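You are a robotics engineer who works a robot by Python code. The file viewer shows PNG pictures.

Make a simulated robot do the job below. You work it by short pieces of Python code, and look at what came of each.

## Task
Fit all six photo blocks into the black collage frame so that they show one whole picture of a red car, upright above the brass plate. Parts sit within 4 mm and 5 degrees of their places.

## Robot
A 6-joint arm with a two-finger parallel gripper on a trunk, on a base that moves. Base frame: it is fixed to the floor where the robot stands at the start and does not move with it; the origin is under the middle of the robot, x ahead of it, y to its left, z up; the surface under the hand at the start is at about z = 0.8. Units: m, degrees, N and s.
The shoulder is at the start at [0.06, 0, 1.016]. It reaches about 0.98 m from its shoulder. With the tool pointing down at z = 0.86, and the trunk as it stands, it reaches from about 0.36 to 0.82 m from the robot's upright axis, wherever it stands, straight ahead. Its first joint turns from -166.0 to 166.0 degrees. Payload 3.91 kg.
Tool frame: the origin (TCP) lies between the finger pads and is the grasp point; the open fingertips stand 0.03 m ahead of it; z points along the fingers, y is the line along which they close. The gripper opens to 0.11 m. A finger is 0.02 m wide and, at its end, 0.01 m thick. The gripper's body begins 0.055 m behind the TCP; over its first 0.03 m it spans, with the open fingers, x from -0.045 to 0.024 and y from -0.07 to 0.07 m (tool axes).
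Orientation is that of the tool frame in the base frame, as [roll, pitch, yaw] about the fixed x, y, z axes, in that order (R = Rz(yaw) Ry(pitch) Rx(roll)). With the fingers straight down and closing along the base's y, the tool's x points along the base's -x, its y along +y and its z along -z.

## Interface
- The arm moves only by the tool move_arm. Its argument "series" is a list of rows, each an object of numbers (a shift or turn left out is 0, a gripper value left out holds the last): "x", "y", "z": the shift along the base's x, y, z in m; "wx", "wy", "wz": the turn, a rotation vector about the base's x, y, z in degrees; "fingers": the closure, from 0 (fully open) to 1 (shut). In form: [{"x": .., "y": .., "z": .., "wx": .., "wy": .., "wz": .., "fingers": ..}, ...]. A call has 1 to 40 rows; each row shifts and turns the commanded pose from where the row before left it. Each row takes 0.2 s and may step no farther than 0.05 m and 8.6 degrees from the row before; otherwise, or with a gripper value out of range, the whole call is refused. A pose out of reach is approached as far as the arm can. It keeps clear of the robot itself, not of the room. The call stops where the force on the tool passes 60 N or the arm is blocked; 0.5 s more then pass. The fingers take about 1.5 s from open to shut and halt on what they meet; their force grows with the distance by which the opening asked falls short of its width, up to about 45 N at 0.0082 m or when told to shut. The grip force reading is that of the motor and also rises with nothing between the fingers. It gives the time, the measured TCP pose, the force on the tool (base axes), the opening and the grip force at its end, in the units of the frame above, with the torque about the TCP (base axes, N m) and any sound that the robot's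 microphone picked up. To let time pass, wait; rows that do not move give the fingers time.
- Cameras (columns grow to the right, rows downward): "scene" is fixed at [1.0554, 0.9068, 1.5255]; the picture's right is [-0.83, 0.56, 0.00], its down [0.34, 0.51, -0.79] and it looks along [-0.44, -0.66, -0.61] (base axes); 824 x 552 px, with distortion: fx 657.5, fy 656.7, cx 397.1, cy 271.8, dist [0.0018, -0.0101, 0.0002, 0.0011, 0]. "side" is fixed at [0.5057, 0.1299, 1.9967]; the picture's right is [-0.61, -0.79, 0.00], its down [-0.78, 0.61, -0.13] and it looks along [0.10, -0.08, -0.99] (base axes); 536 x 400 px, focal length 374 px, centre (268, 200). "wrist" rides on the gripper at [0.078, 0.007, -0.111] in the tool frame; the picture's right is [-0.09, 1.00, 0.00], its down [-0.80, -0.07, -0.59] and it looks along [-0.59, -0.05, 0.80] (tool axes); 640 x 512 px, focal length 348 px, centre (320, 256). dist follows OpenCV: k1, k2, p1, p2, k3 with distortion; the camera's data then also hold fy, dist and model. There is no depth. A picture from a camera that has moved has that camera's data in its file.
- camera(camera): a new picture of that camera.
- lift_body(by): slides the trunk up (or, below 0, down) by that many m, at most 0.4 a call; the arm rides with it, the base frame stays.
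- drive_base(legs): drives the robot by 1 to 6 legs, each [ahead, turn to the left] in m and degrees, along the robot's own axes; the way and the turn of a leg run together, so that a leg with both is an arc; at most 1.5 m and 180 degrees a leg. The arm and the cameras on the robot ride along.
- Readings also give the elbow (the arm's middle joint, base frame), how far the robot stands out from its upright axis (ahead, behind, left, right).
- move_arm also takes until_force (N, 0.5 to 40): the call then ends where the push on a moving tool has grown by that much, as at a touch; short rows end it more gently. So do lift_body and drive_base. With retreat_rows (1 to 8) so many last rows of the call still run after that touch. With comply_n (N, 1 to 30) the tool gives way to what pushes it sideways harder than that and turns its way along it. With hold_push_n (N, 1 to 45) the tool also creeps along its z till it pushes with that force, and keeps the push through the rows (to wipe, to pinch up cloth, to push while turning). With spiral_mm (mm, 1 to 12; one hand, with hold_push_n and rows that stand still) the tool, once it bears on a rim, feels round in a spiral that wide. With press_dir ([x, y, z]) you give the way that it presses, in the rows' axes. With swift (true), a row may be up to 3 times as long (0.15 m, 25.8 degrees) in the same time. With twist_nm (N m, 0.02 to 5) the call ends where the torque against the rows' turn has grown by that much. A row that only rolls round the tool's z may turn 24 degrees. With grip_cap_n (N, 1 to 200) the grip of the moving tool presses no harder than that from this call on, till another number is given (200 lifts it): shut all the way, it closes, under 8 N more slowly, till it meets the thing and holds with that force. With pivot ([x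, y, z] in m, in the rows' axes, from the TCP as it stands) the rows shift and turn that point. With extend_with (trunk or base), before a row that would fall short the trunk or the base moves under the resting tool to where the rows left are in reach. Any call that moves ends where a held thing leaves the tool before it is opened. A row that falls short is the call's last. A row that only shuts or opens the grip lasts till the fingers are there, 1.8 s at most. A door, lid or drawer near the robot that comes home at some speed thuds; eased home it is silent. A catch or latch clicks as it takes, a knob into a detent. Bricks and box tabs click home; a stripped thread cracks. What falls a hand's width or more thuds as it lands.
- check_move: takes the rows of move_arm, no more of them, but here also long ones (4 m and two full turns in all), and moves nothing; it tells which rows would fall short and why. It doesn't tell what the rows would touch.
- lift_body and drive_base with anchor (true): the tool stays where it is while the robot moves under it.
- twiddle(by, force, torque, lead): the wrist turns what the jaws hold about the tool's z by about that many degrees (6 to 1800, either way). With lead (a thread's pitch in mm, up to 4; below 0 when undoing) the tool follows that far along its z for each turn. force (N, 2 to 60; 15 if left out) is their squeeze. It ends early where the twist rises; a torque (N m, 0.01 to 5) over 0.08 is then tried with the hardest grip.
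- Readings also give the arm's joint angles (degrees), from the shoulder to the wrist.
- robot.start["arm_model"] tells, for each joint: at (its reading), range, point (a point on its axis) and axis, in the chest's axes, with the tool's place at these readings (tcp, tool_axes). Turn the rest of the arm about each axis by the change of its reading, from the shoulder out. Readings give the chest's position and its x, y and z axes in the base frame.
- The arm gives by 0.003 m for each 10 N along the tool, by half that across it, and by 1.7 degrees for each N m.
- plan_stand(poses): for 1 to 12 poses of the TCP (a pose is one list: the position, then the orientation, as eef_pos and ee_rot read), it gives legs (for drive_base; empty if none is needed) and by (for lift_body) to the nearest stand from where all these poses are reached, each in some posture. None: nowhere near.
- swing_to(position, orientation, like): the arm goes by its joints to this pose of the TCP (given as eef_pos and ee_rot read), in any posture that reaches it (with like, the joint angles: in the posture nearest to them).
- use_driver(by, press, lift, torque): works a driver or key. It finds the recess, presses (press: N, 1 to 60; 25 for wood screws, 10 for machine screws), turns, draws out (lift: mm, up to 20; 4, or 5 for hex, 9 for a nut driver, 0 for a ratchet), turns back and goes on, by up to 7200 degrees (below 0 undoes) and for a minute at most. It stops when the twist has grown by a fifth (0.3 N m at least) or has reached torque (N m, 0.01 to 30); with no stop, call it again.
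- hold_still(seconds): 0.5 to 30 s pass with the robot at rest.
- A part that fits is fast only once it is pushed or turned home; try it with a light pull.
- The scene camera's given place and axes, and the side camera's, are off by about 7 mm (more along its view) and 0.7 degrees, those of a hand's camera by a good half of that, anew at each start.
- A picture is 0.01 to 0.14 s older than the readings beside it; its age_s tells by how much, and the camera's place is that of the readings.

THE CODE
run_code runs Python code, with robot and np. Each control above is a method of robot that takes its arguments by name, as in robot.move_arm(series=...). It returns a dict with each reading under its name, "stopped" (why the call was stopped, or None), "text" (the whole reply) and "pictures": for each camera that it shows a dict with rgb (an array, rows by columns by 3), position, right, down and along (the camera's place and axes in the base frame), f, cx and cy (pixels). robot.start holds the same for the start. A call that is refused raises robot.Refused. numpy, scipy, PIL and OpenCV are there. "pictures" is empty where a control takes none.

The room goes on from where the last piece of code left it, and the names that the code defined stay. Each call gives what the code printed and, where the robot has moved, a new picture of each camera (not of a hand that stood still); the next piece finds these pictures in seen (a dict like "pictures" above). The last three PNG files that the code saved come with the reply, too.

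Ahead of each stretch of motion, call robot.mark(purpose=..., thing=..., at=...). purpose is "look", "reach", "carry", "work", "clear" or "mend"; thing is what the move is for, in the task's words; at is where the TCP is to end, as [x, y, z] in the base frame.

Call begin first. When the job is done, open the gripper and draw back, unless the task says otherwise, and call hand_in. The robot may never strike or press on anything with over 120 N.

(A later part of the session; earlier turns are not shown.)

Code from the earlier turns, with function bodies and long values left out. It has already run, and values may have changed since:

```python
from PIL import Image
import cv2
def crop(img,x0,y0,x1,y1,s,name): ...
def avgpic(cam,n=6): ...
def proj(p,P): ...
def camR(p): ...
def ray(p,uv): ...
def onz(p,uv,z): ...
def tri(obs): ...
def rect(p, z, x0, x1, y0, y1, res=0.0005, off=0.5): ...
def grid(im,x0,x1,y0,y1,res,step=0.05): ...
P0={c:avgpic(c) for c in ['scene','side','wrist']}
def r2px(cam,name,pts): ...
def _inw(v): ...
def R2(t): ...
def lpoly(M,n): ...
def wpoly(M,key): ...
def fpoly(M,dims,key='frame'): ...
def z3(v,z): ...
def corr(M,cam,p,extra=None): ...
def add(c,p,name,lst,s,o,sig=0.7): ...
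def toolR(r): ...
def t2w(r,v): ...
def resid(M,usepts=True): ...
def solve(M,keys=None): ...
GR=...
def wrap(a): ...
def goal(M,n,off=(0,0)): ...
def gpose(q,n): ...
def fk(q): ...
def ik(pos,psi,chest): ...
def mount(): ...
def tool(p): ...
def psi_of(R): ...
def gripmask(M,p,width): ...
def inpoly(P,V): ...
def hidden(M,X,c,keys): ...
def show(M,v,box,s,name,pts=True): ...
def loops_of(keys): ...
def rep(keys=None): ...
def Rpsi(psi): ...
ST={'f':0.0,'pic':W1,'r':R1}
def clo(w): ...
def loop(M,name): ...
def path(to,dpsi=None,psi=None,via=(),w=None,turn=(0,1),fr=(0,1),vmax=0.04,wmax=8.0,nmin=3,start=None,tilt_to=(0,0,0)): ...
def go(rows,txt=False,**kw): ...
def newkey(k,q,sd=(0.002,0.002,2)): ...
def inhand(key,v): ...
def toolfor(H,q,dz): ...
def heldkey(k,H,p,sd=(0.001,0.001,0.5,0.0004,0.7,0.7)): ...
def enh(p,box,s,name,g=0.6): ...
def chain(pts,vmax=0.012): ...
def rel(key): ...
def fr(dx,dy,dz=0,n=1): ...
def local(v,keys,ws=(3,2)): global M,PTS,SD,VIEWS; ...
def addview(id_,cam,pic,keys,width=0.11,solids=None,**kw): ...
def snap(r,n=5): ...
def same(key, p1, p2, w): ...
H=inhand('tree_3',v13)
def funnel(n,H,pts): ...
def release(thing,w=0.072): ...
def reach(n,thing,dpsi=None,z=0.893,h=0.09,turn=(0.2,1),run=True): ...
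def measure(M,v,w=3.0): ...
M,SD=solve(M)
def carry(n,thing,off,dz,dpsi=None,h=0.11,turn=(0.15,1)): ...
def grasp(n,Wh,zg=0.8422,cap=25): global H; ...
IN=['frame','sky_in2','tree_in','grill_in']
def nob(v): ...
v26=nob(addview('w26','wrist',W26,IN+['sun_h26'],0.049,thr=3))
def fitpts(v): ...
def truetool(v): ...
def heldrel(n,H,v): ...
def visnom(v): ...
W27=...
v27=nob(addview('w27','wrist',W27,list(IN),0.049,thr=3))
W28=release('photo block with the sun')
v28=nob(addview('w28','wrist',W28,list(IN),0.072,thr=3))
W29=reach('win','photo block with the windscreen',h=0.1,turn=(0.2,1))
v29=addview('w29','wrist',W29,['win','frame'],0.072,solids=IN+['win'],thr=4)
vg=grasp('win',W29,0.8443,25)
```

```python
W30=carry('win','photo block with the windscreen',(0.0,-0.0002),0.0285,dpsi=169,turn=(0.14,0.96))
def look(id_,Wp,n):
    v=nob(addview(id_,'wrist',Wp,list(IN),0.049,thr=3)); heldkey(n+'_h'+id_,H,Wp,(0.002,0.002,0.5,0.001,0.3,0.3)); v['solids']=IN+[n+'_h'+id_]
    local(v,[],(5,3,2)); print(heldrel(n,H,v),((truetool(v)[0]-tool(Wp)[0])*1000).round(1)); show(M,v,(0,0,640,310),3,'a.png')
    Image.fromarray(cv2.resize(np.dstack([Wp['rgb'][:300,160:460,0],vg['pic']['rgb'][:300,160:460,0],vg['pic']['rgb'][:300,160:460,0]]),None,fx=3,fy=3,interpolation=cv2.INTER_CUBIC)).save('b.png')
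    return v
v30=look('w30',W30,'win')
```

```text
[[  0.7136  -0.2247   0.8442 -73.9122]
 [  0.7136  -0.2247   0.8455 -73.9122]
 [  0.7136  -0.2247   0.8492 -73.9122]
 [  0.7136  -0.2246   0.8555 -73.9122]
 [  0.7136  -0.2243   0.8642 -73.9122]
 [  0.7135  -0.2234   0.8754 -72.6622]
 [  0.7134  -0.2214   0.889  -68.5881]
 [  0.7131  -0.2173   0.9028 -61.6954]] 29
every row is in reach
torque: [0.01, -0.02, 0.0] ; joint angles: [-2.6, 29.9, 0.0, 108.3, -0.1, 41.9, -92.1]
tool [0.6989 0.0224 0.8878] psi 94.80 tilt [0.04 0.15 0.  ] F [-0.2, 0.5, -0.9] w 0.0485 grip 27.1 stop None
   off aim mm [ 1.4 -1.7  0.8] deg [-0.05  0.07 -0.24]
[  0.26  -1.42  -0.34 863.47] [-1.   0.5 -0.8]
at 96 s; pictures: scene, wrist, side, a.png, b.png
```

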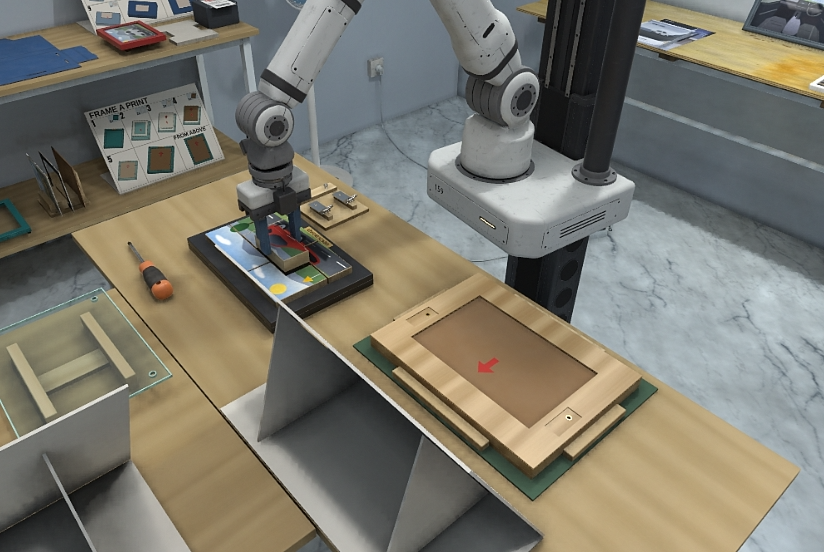

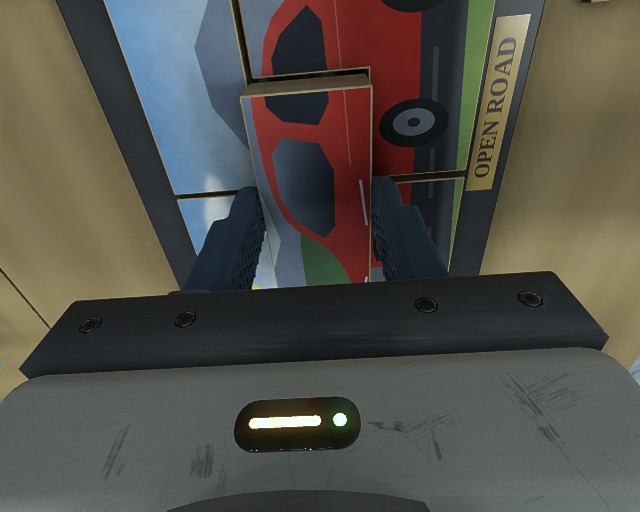

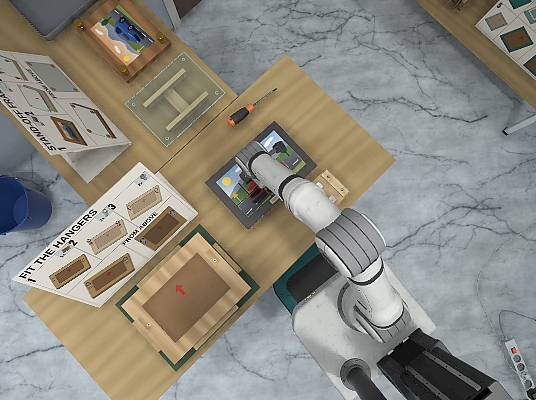

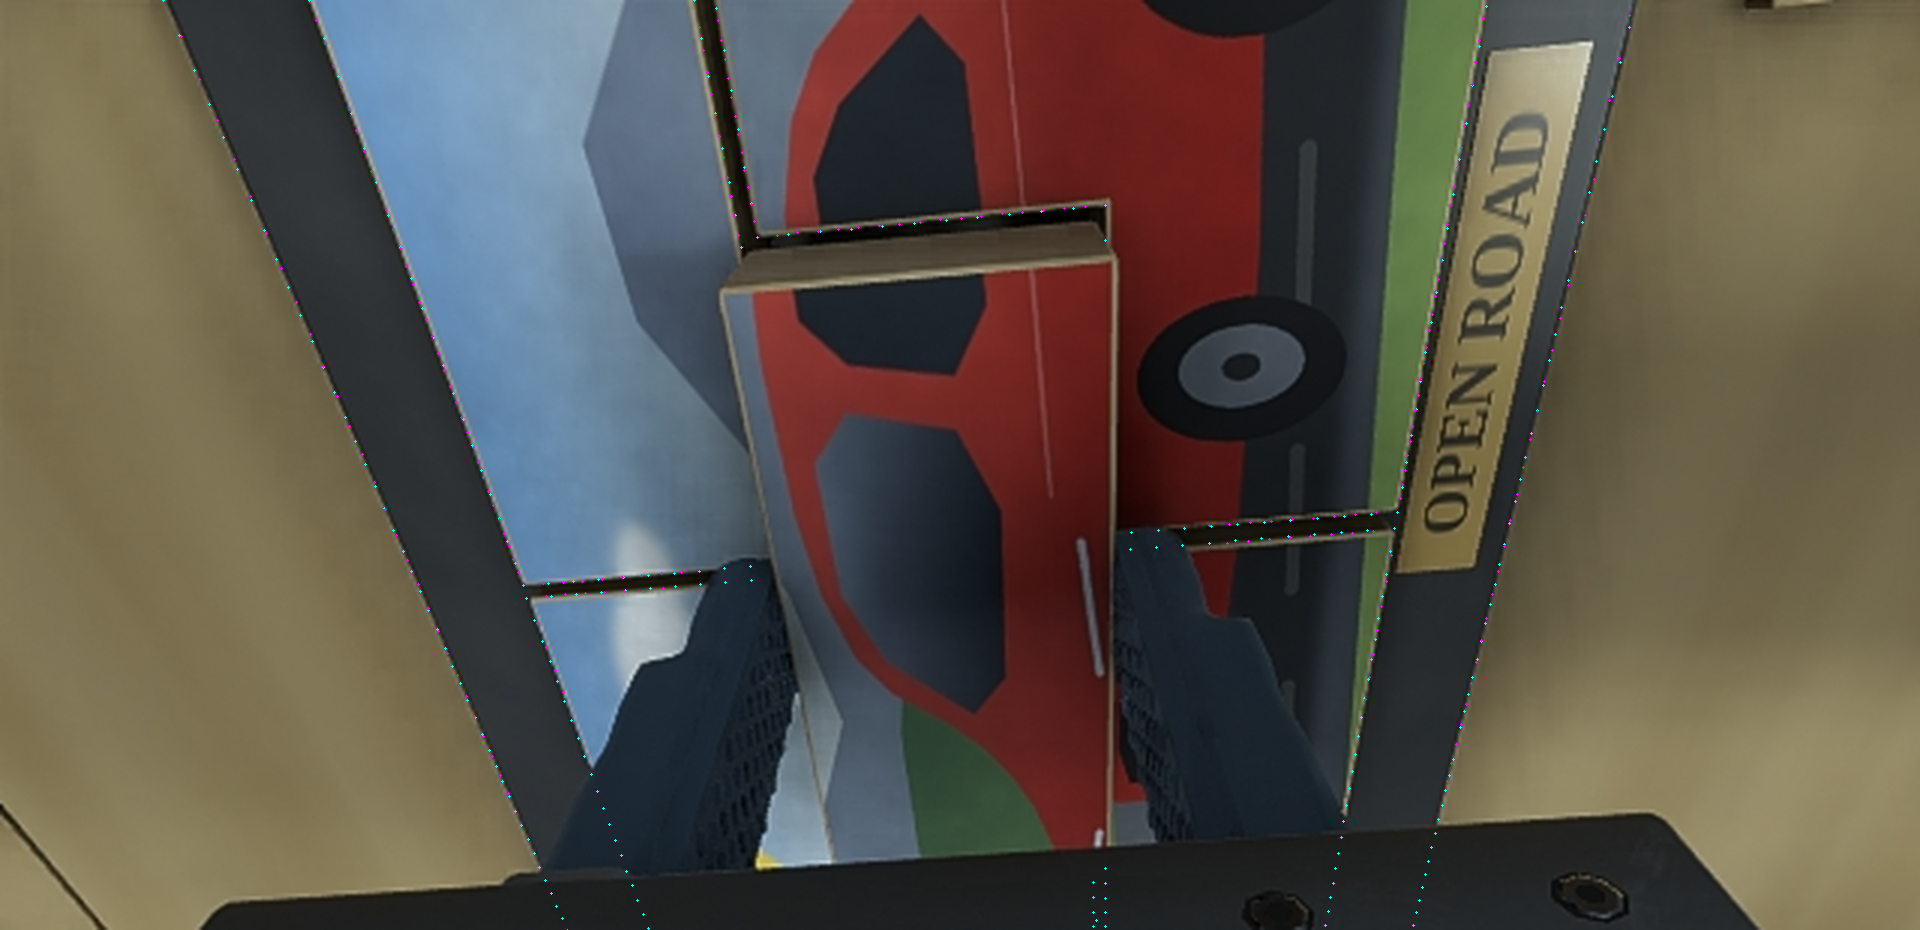

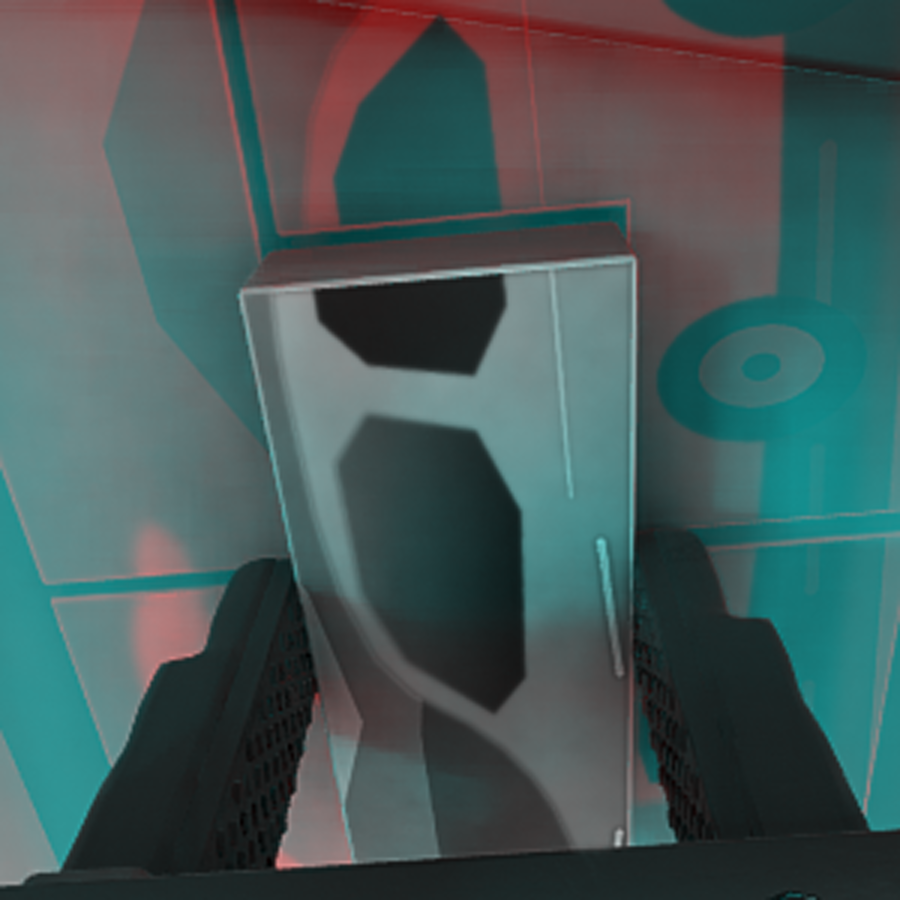

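```python
rows=fr(-0.0002,0.001,-0.0028); rows[0]['wz']=0.27
W31=go(rows,until_force=3); v31=look('w31',W31,'win'); o=heldrel('win',H,v31)
if not ST['r']['stopped'] and abs(o[0])<1.5 and abs(o[1]+0.25)<1.8:
    rows=fr(-0.0006*o[0],-0.0006*(o[1]+0.25),-0.0008); rows[0]['wz']=float(-0.6*(o[2]+0.05))
    rows+=fr(0,0,-0.005,3)+fr(0,0,float(0.8421-o[3]/1000+0.0058),4)
    W32=go(rows,until_force=3,txt=True); v32=look('w32',W32,'win')
```

```text
torque: [0.01, 0.0, -0.01] ; joint angles: [-2.8, 30.2, 0.0, 108.4, -0.1, 41.5, -92.4]
tool [0.6985 0.024  0.8836] psi 95.16 tilt [-0.07  0.2  -0.  ] F [0.2, 0.4, 0.0] w 0.0485 grip 26.3 stop None
   off aim mm [ 0.9 -0.6 -0.8] deg [-0.16  0.1  -0.09]
[  0.2    0.38   0.08 859.93] [-0.7  0.7 -0.2]
clock: 99.2
eef_pos: [0.698, 0.0246, 0.8672]
ee_rot: [179.9, 0.0, -84.7]
ft_force: [-0.1, -0.1, 1.0]
torque: [0.0, -0.02, 0.0]
width: 0.0484
finger_force: 26.1
joint angles: [-2.8, 31.9, 0.0, 108.9, -0.1, 39.3, -92.4]
elbow: [0.4361, 0.0127, 1.3359]
joints allow a turn about the tool's z of: [260.0, -80.0]
trunk travel left (down, up): [-0.441, 0.169]
robot x, y, heading: [0.1327, -0.0003, 0.3]
stands out: [0.624, 0.26, 0.263, 0.263]
chest position: [0.132, 0.0003, 1.0159]
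chest axes: [[1.0, -0.0002, 0.0], [0.0002, 1.0, 0.0], [0.0, 0.0, 1.0]]
stopped in row 8: the force on the tool changed by as much as was asked; the commanded pose now lies on the row's line, as far along as the tool got
tool [0.698  0.024  0.8672] psi 95.19 tilt [0.01 0.15 0.  ] F [-0.1, -0.1, 1.0] w 0.0484 grip 26.1 stop stopped in row 8: the force on the tool changed by as much as was asked; the commanded pose now lies on the row's line, as far along as the tool got
   off aim mm [ 0.2 -0.1  0.9] deg [-0.03  0.02  0.04]
[ -0.11   0.22   0.08 843.42] [-0.5  0.5 -0.3]
at 99 s; pictures: scene, wrist, side, a.png, b.png
```

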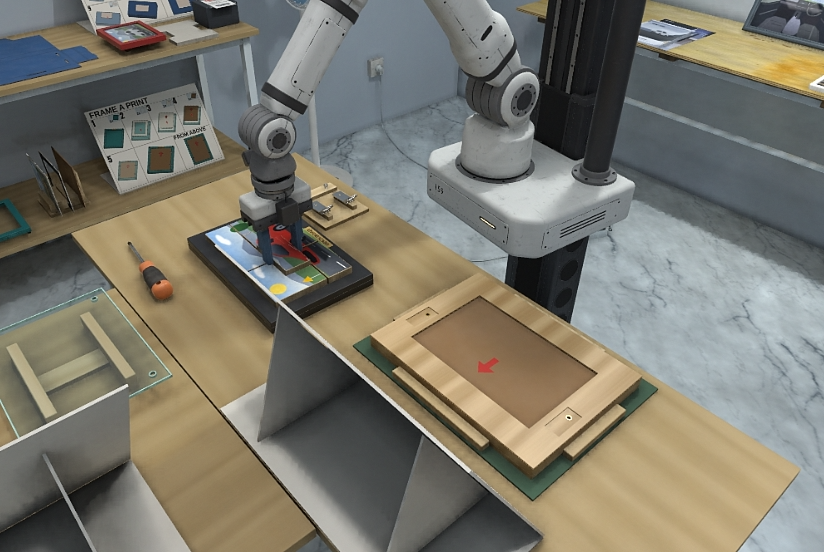

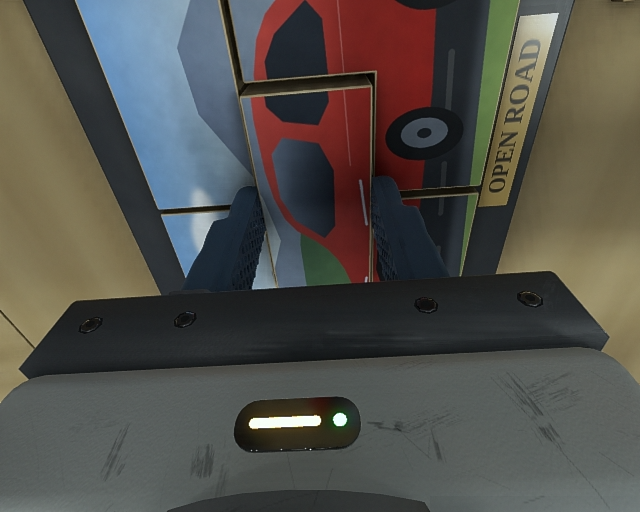

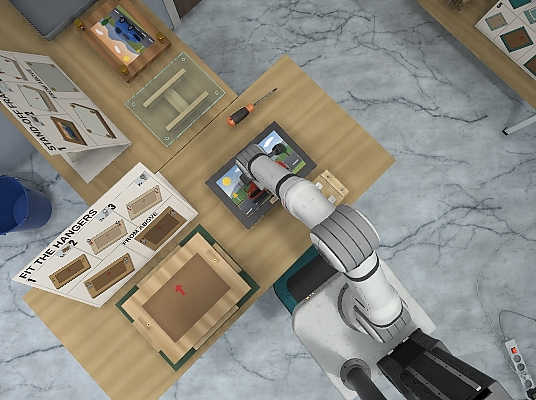

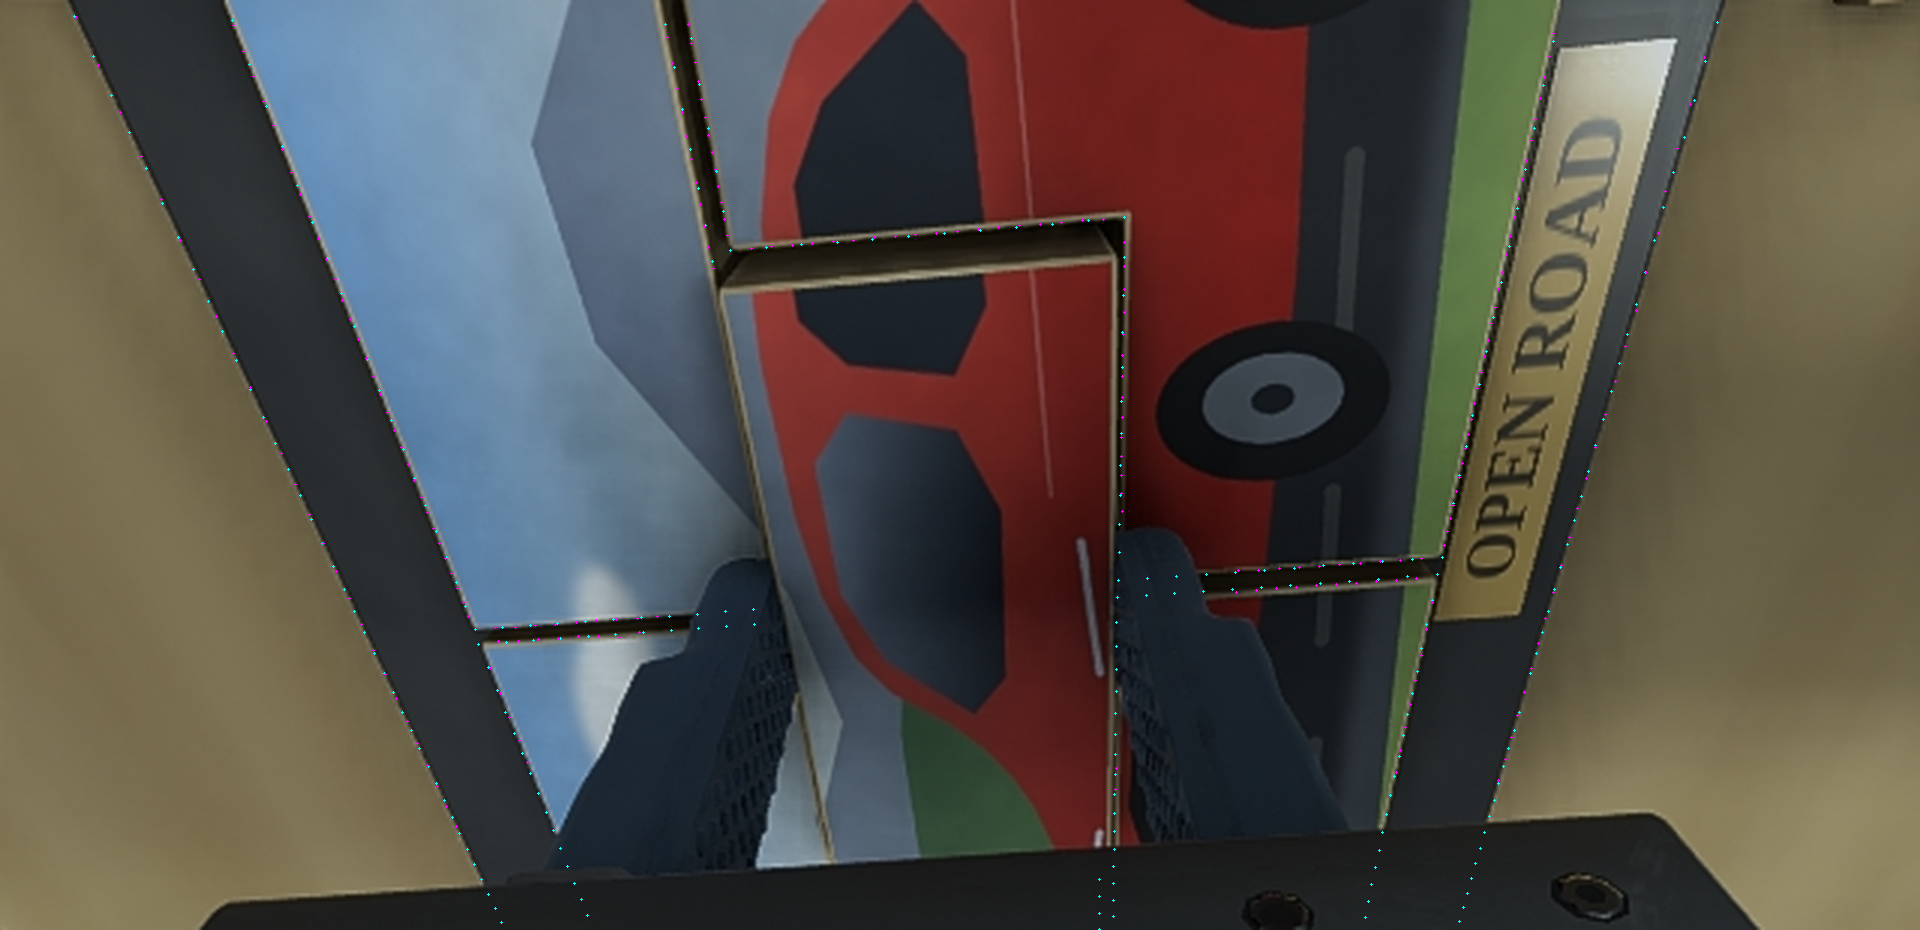

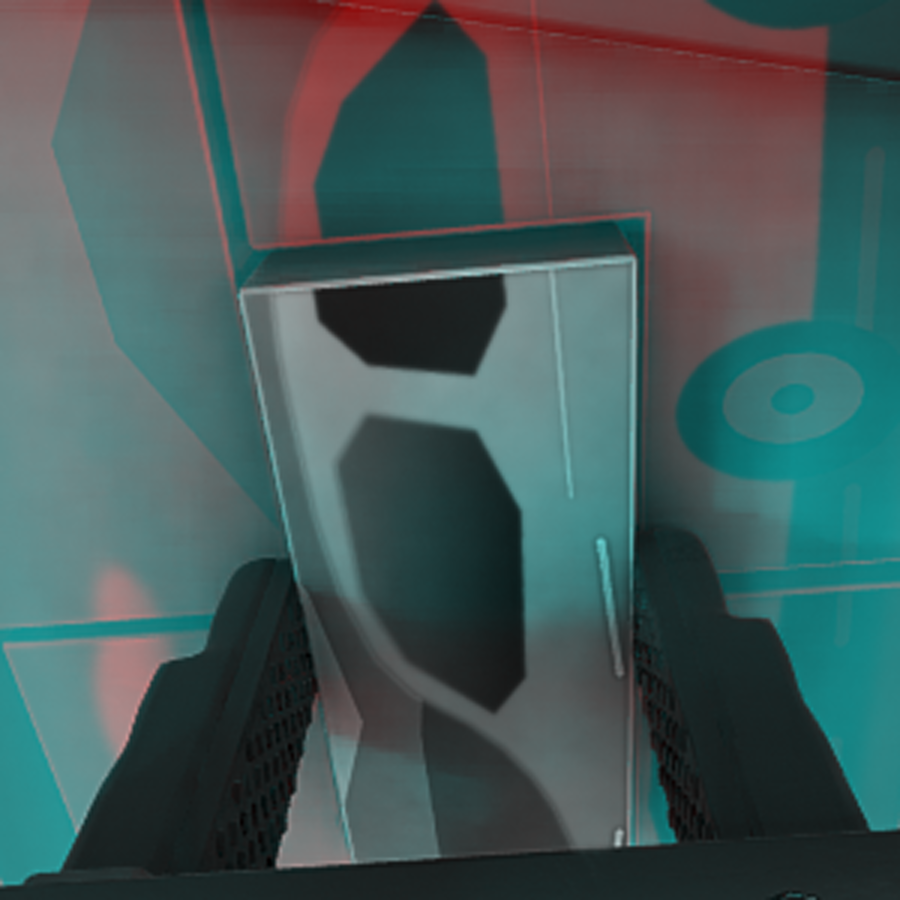

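```python
t0=ST['nom'][0]; robot.mark(purpose='clear',thing='photo block with the windscreen',at=[float(v) for v in t0])
W33=go([{'z':0.0005},{'fingers':clo(0.056)}],txt=True)
newkey('win_in',goal(M,'win')); IN.append('win_in')
v33=nob(addview('w33','wrist',W33,list(IN),0.056,thr=3)); v33['loops']=[l for l in v33['loops'] if l[0]!='win_in']; local(v33,[],(5,3,2))
v33['loops'].append(('win_in','t')); local(v33,['win_in'],(4,2)); print(rel('win_in'))
show(M,v33,(0,0,640,310),3,'a.png')
SC=avgpic('scene'); crop(SC['rgb'],170,190,390,345,6,'b.png')
```

```text
clock: 100.0
eef_pos: [0.6976, 0.0242, 0.868]
ee_rot: [179.8, 0.0, -84.7]
ft_force: [0.1, -0.4, 0.7]
torque: [0.04, 0.03, 0.05]
width: 0.0563
finger_force: 0.1
joint angles: [-2.8, 31.8, 0.0, 108.8, -0.1, 39.5, -92.4]
elbow: [0.4361, 0.0127, 1.3359]
joints allow a turn about the tool's z of: [260.0, -80.0]
trunk travel left (down, up): [-0.441, 0.169]
robot x, y, heading: [0.1327, -0.0003, 0.3]
stands out: [0.624, 0.26, 0.263, 0.263]
chest position: [0.1321, 0.0003, 1.0159]
chest axes: [[1.0, -0.0002, -0.0002], [0.0002, 1.0, 0.0], [0.0002, 0.0, 1.0]]
tool [0.6987 0.0249 0.8674] psi 95.26 tilt [0.05 0.13 0.  ] F [0.1, -0.4, 0.7] w 0.0563 grip 0.1 stop None
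   off aim mm [ 0.8  0.9 -0.3] deg [ 0.04 -0.02  0.07]
[0.01 0.26 0.06]
at 100 s; pictures: scene, wrist, side, a.png, b.png
```

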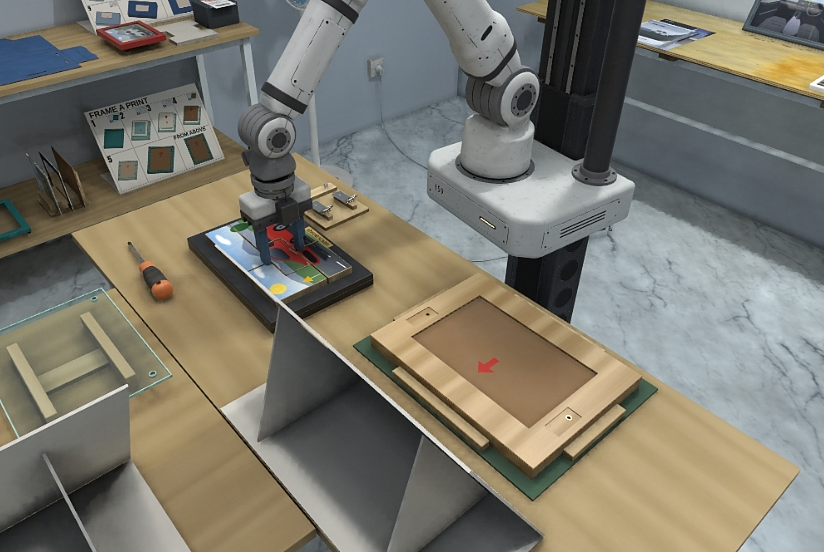

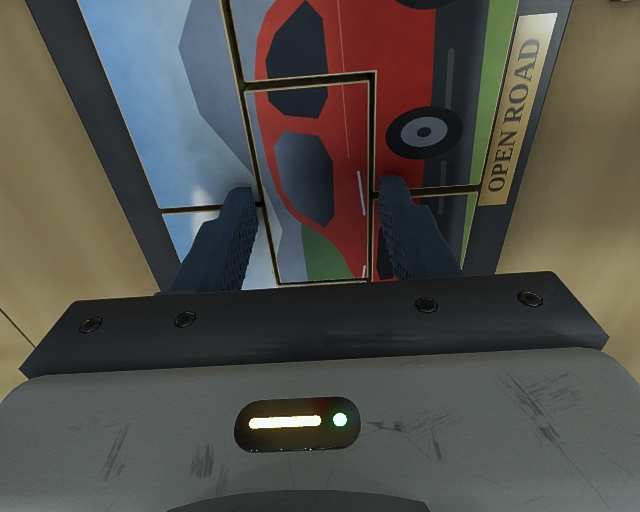

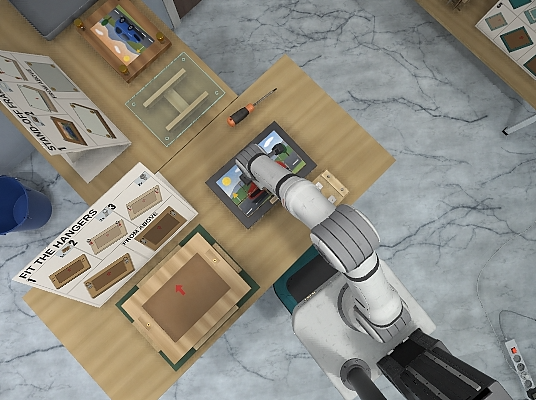

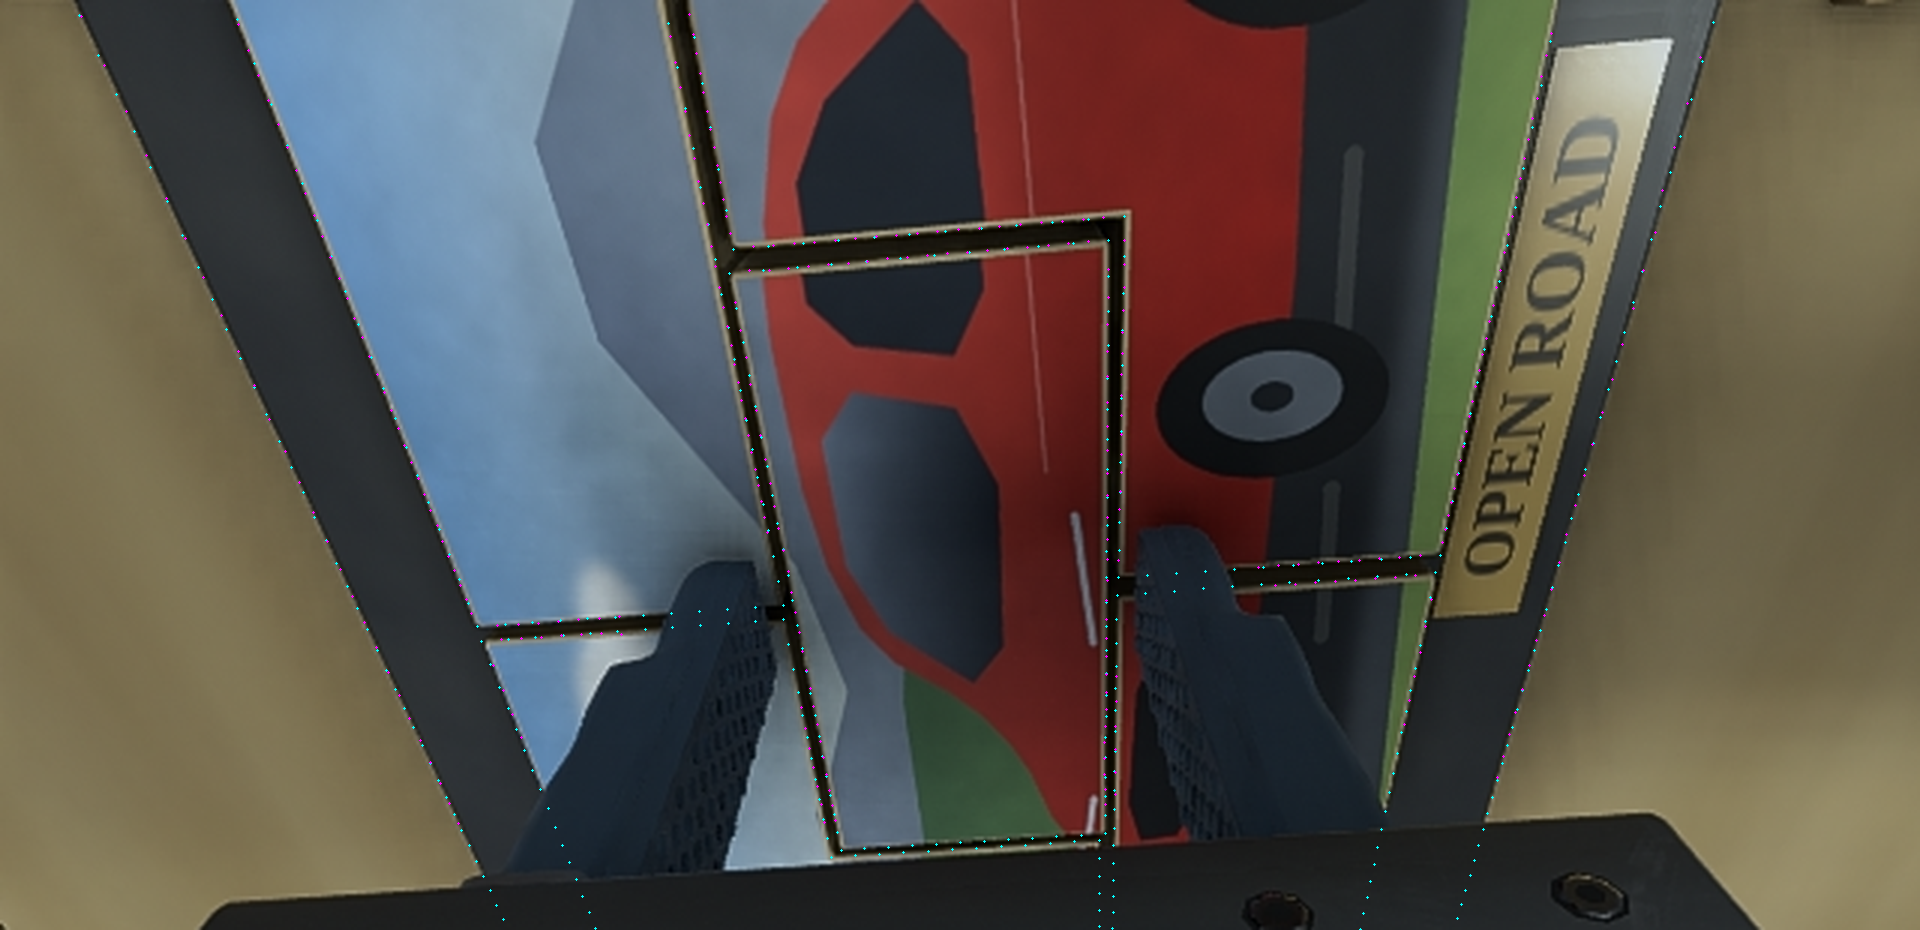

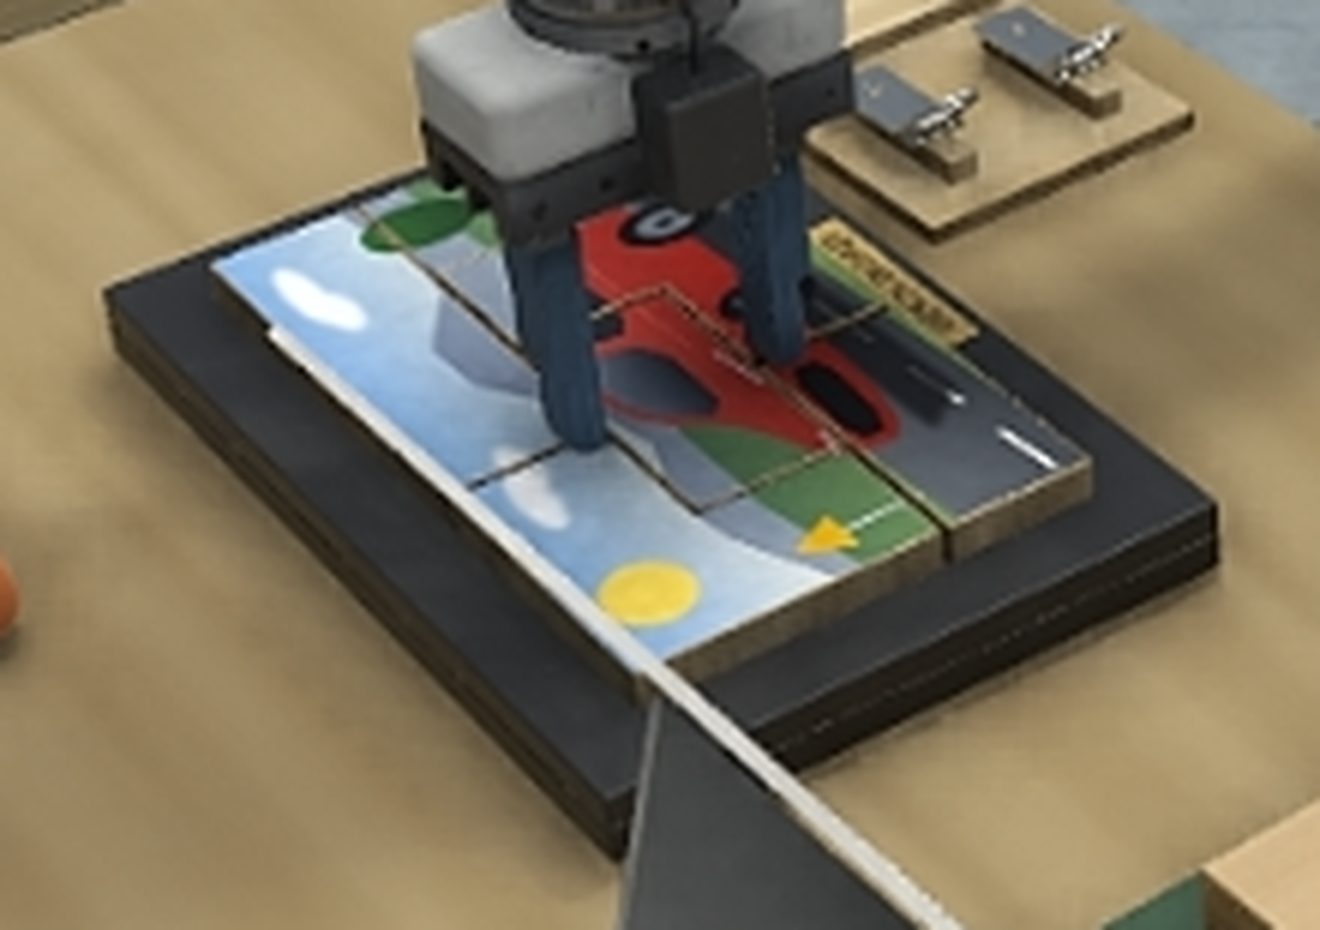

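```python
t0=ST['nom'][0]; T=np.array([0.66,-0.09,1.08])
rows=path(T,via=[t0+[0,0,0.12]],w=0.11,fr=(0.25,1))
robot.mark(purpose='clear',thing='black collage frame',at=[float(v) for v in T])
W34=go(rows); SC=avgpic('scene'); SDp=avgpic('side')
FK=[]
for k in IN[1:]:
    n=k.split('_')[0]+'_hF'; newkey(n,[*M[k],0.8349,0,0],(.003,.003,2,.003,2,2)); FK.append(n)
vf=nob(addview('wF','wrist',W34,list(IN),0.11,thr=3)); local(vf,[],(2,1.5))
vsf=nob(addview('sF','scene',SC,list(IN)))
for k in IN[1:]: print(k,rel(k))
show(M,vf,(140,0,500,310),4,'a.png',pts=False)
q=corr(M,'scene',SC); Image.fromarray(rect(q,0.835,0.56,0.84,-0.2,0.2,0.0003)).save('b.png')
g=lambda p: cv2.cvtColor(p['rgb'],cv2.COLOR_RGB2GRAY)
Image.fromarray(cv2.resize(np.dstack([g(SC),g(P0['scene']),g(P0['scene'])]),None,fx=2,fy=2,interpolation=cv2.INTER_CUBIC)).save('c.png')
```

```text
torque: [0.01, 0.0, -0.03] ; joint angles: [11.3, 12.2, 0.0, 101.1, 0.1, 66.6, -106.7]
tool [ 0.6599 -0.0941  1.0817] psi 95.26 tilt [ 0.13 -0.05 -0.  ] F [0.1, -0.4, -0.6] w 0.1101 grip 0.0 stop None
   off aim mm [-0.1 -4.1  1.7] deg [ 0.13 -0.05  0.04]
sky_in2 [ 0.58 -0.78 -0.08]
tree_in [ 0.18 -0.8  -0.04]
grill_in [-0.62  0.72 -0.01]
car_in [-0.97 -1.29 -0.19]
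sun_in [ 1.05  0.83 -0.01]
win_in [0.01 0.26 0.06]
at 102 s; pictures: scene, wrist, side, a.png, b.png, c.png
```

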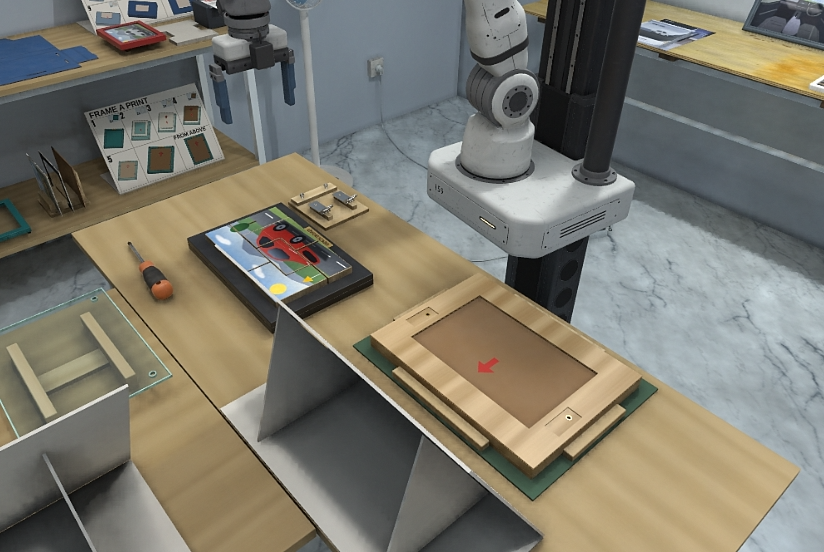

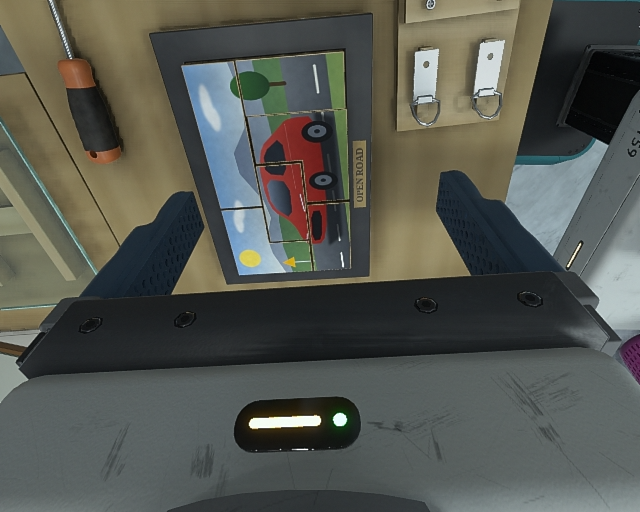

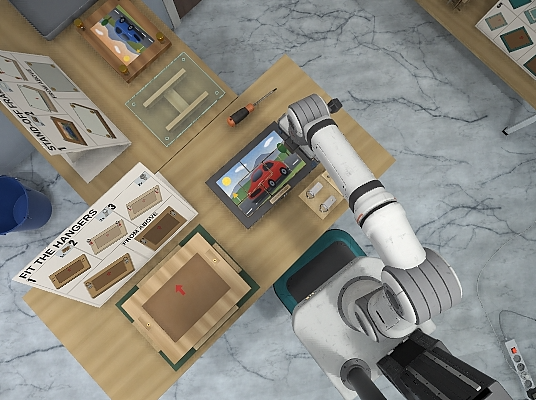

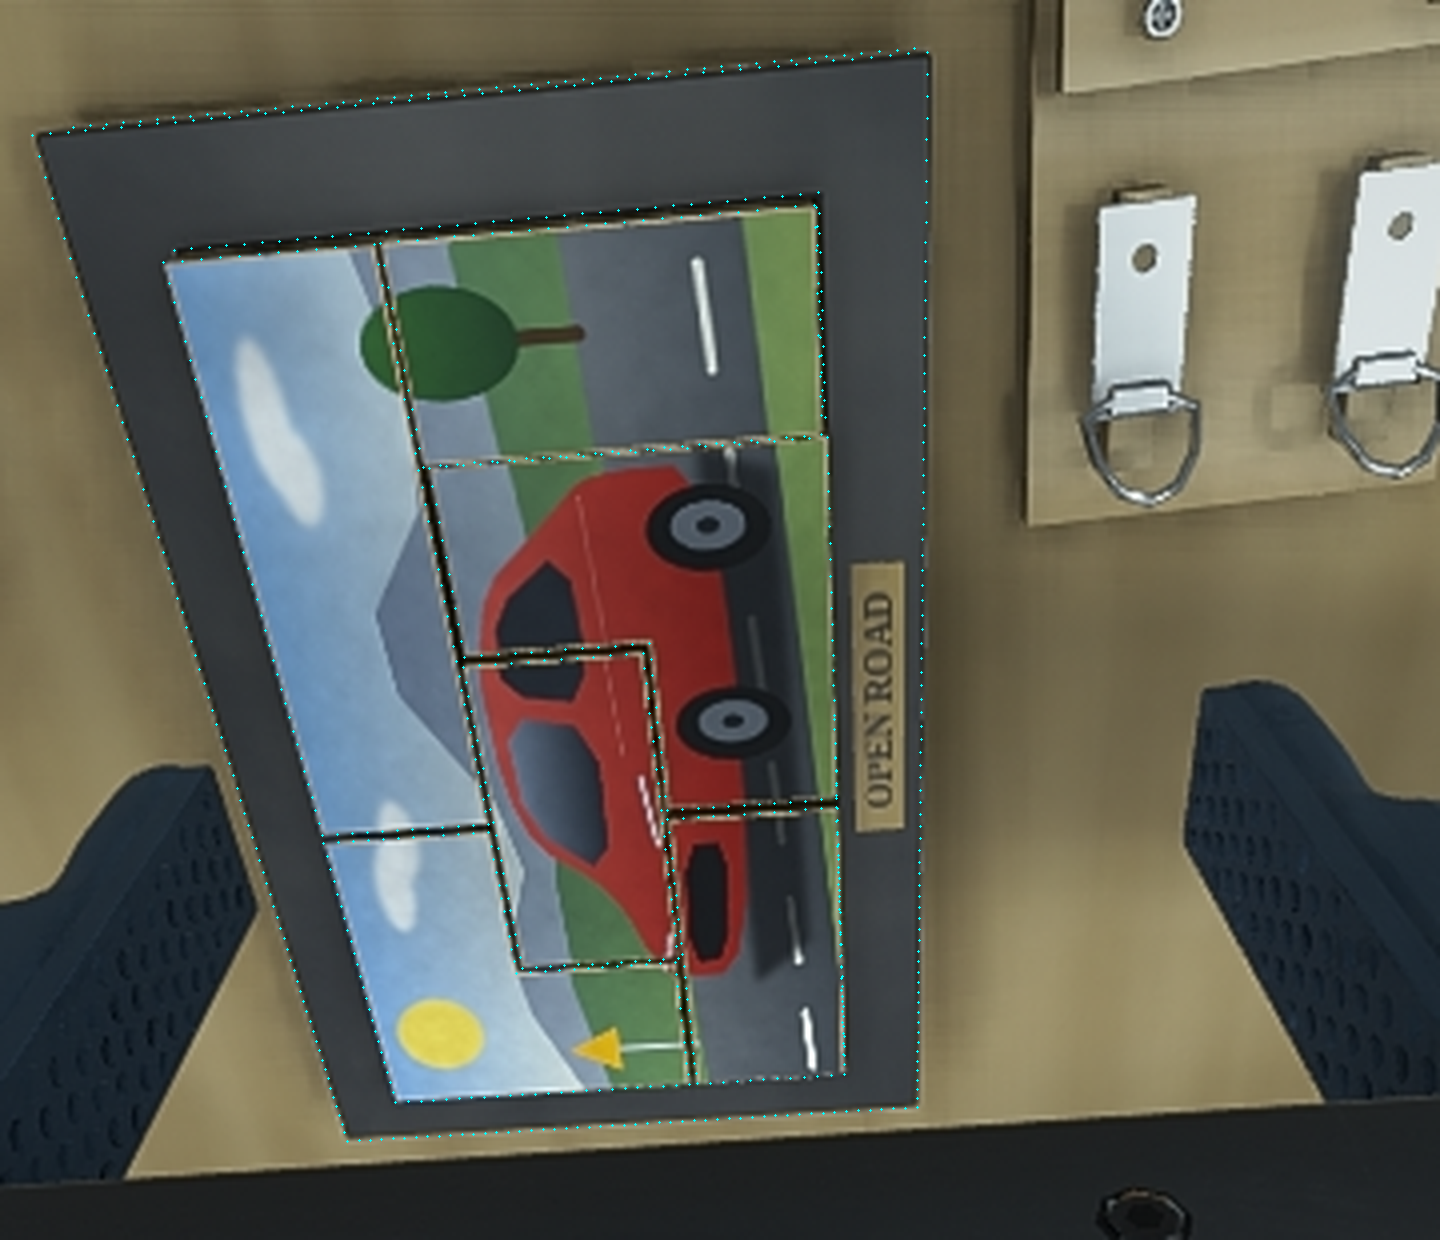

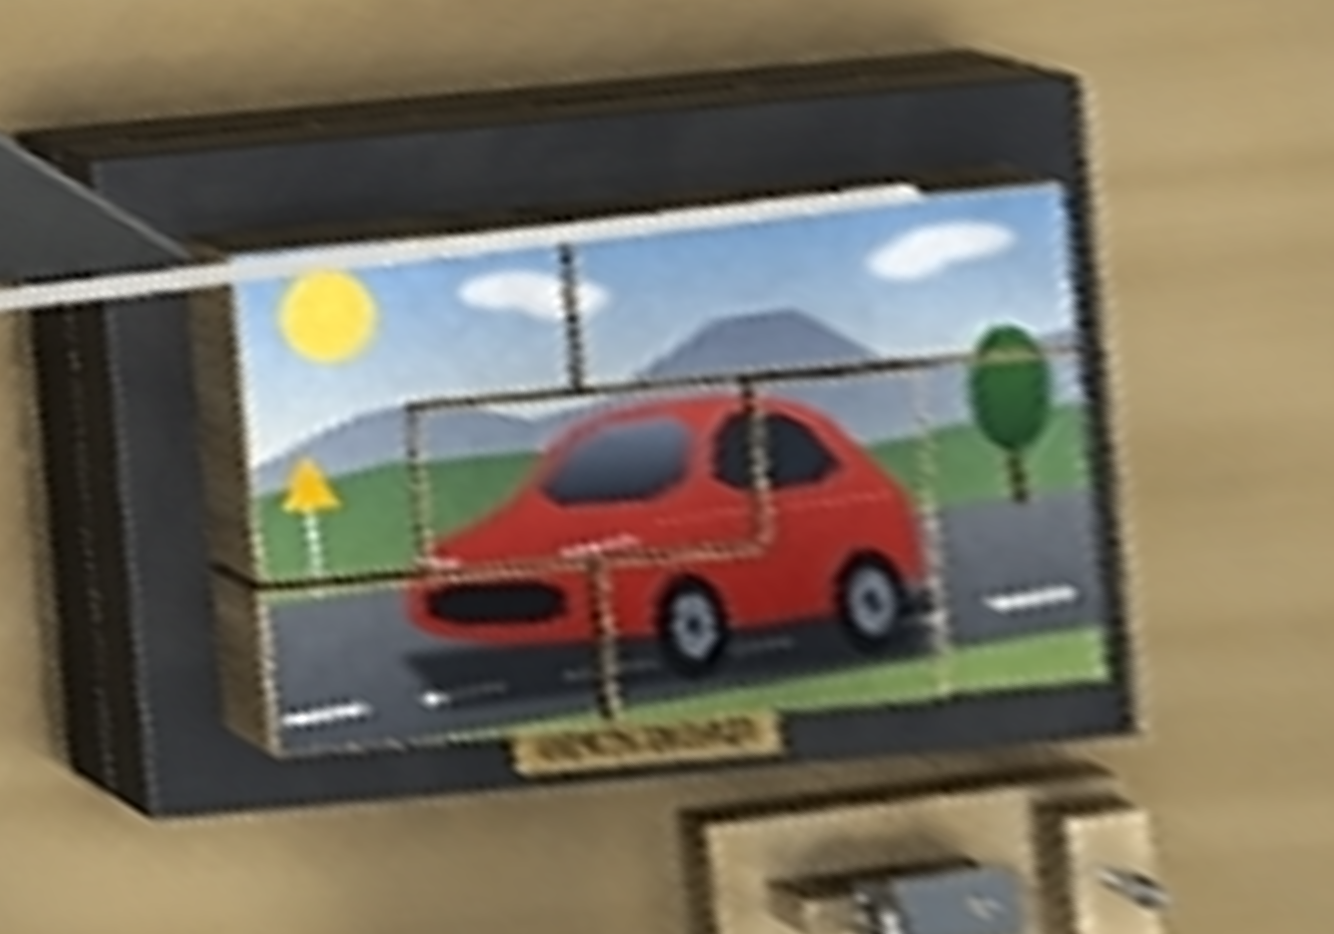

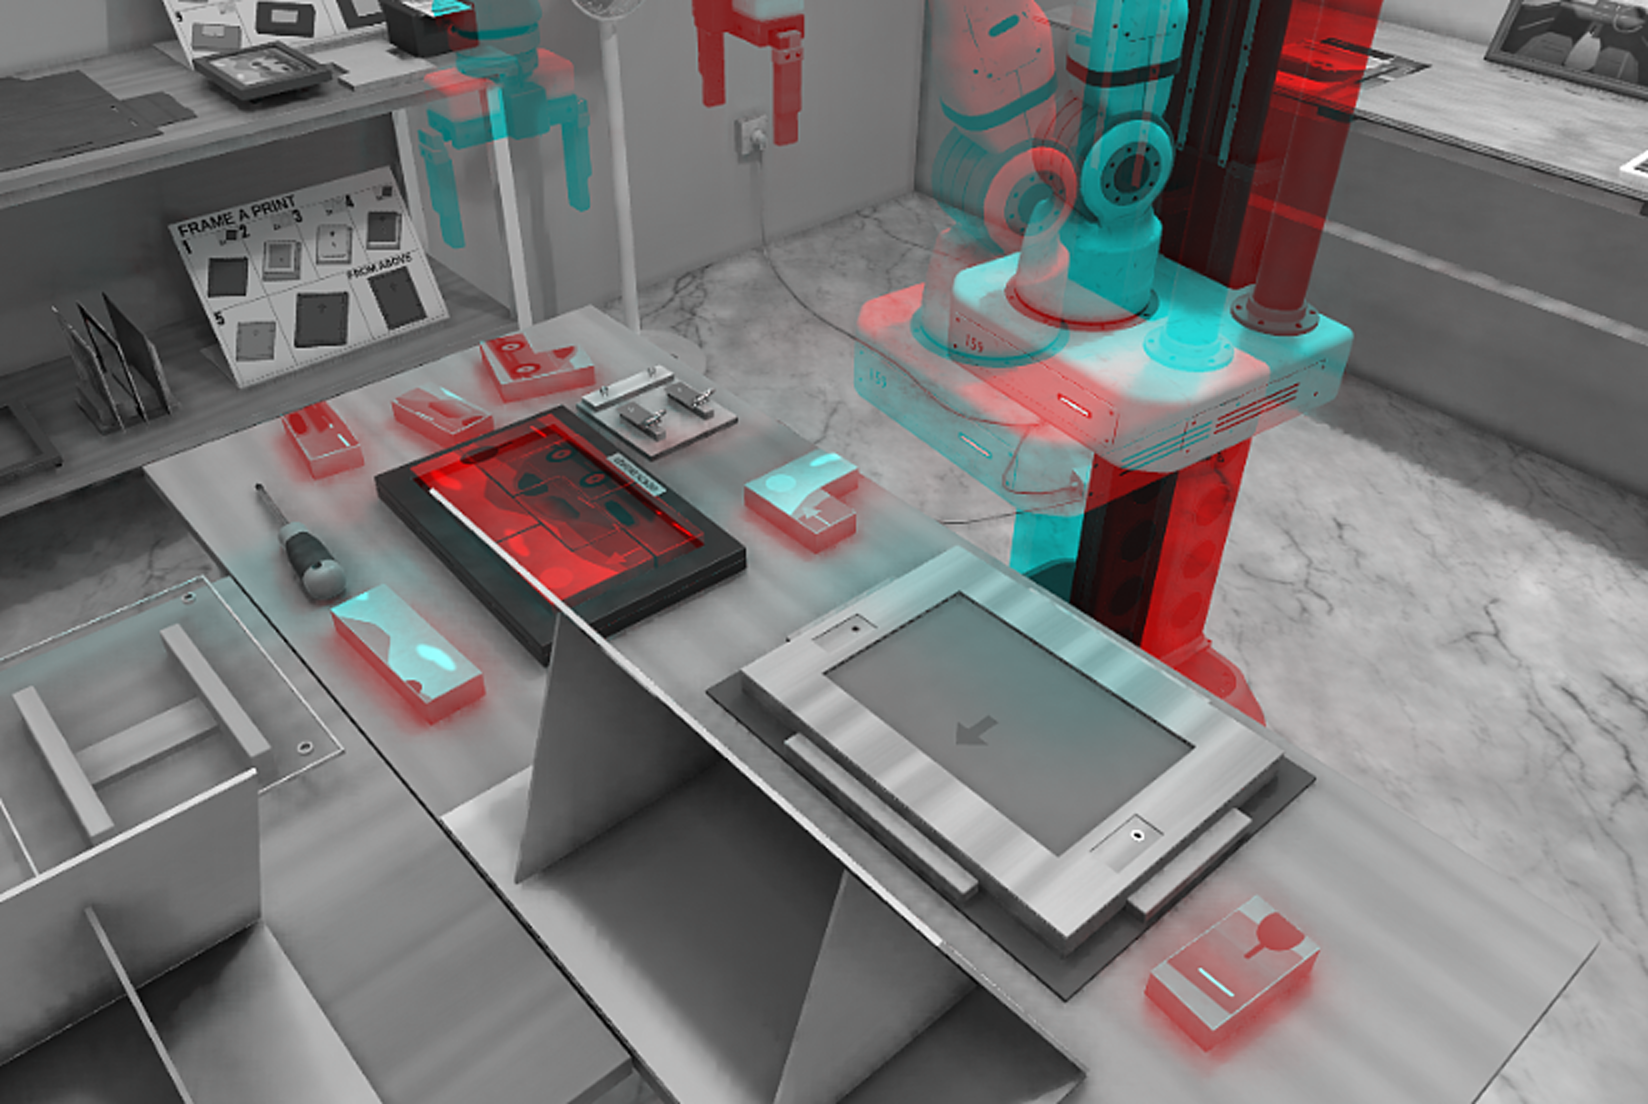

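Request:
hand_in()

```text
Handed in.
```

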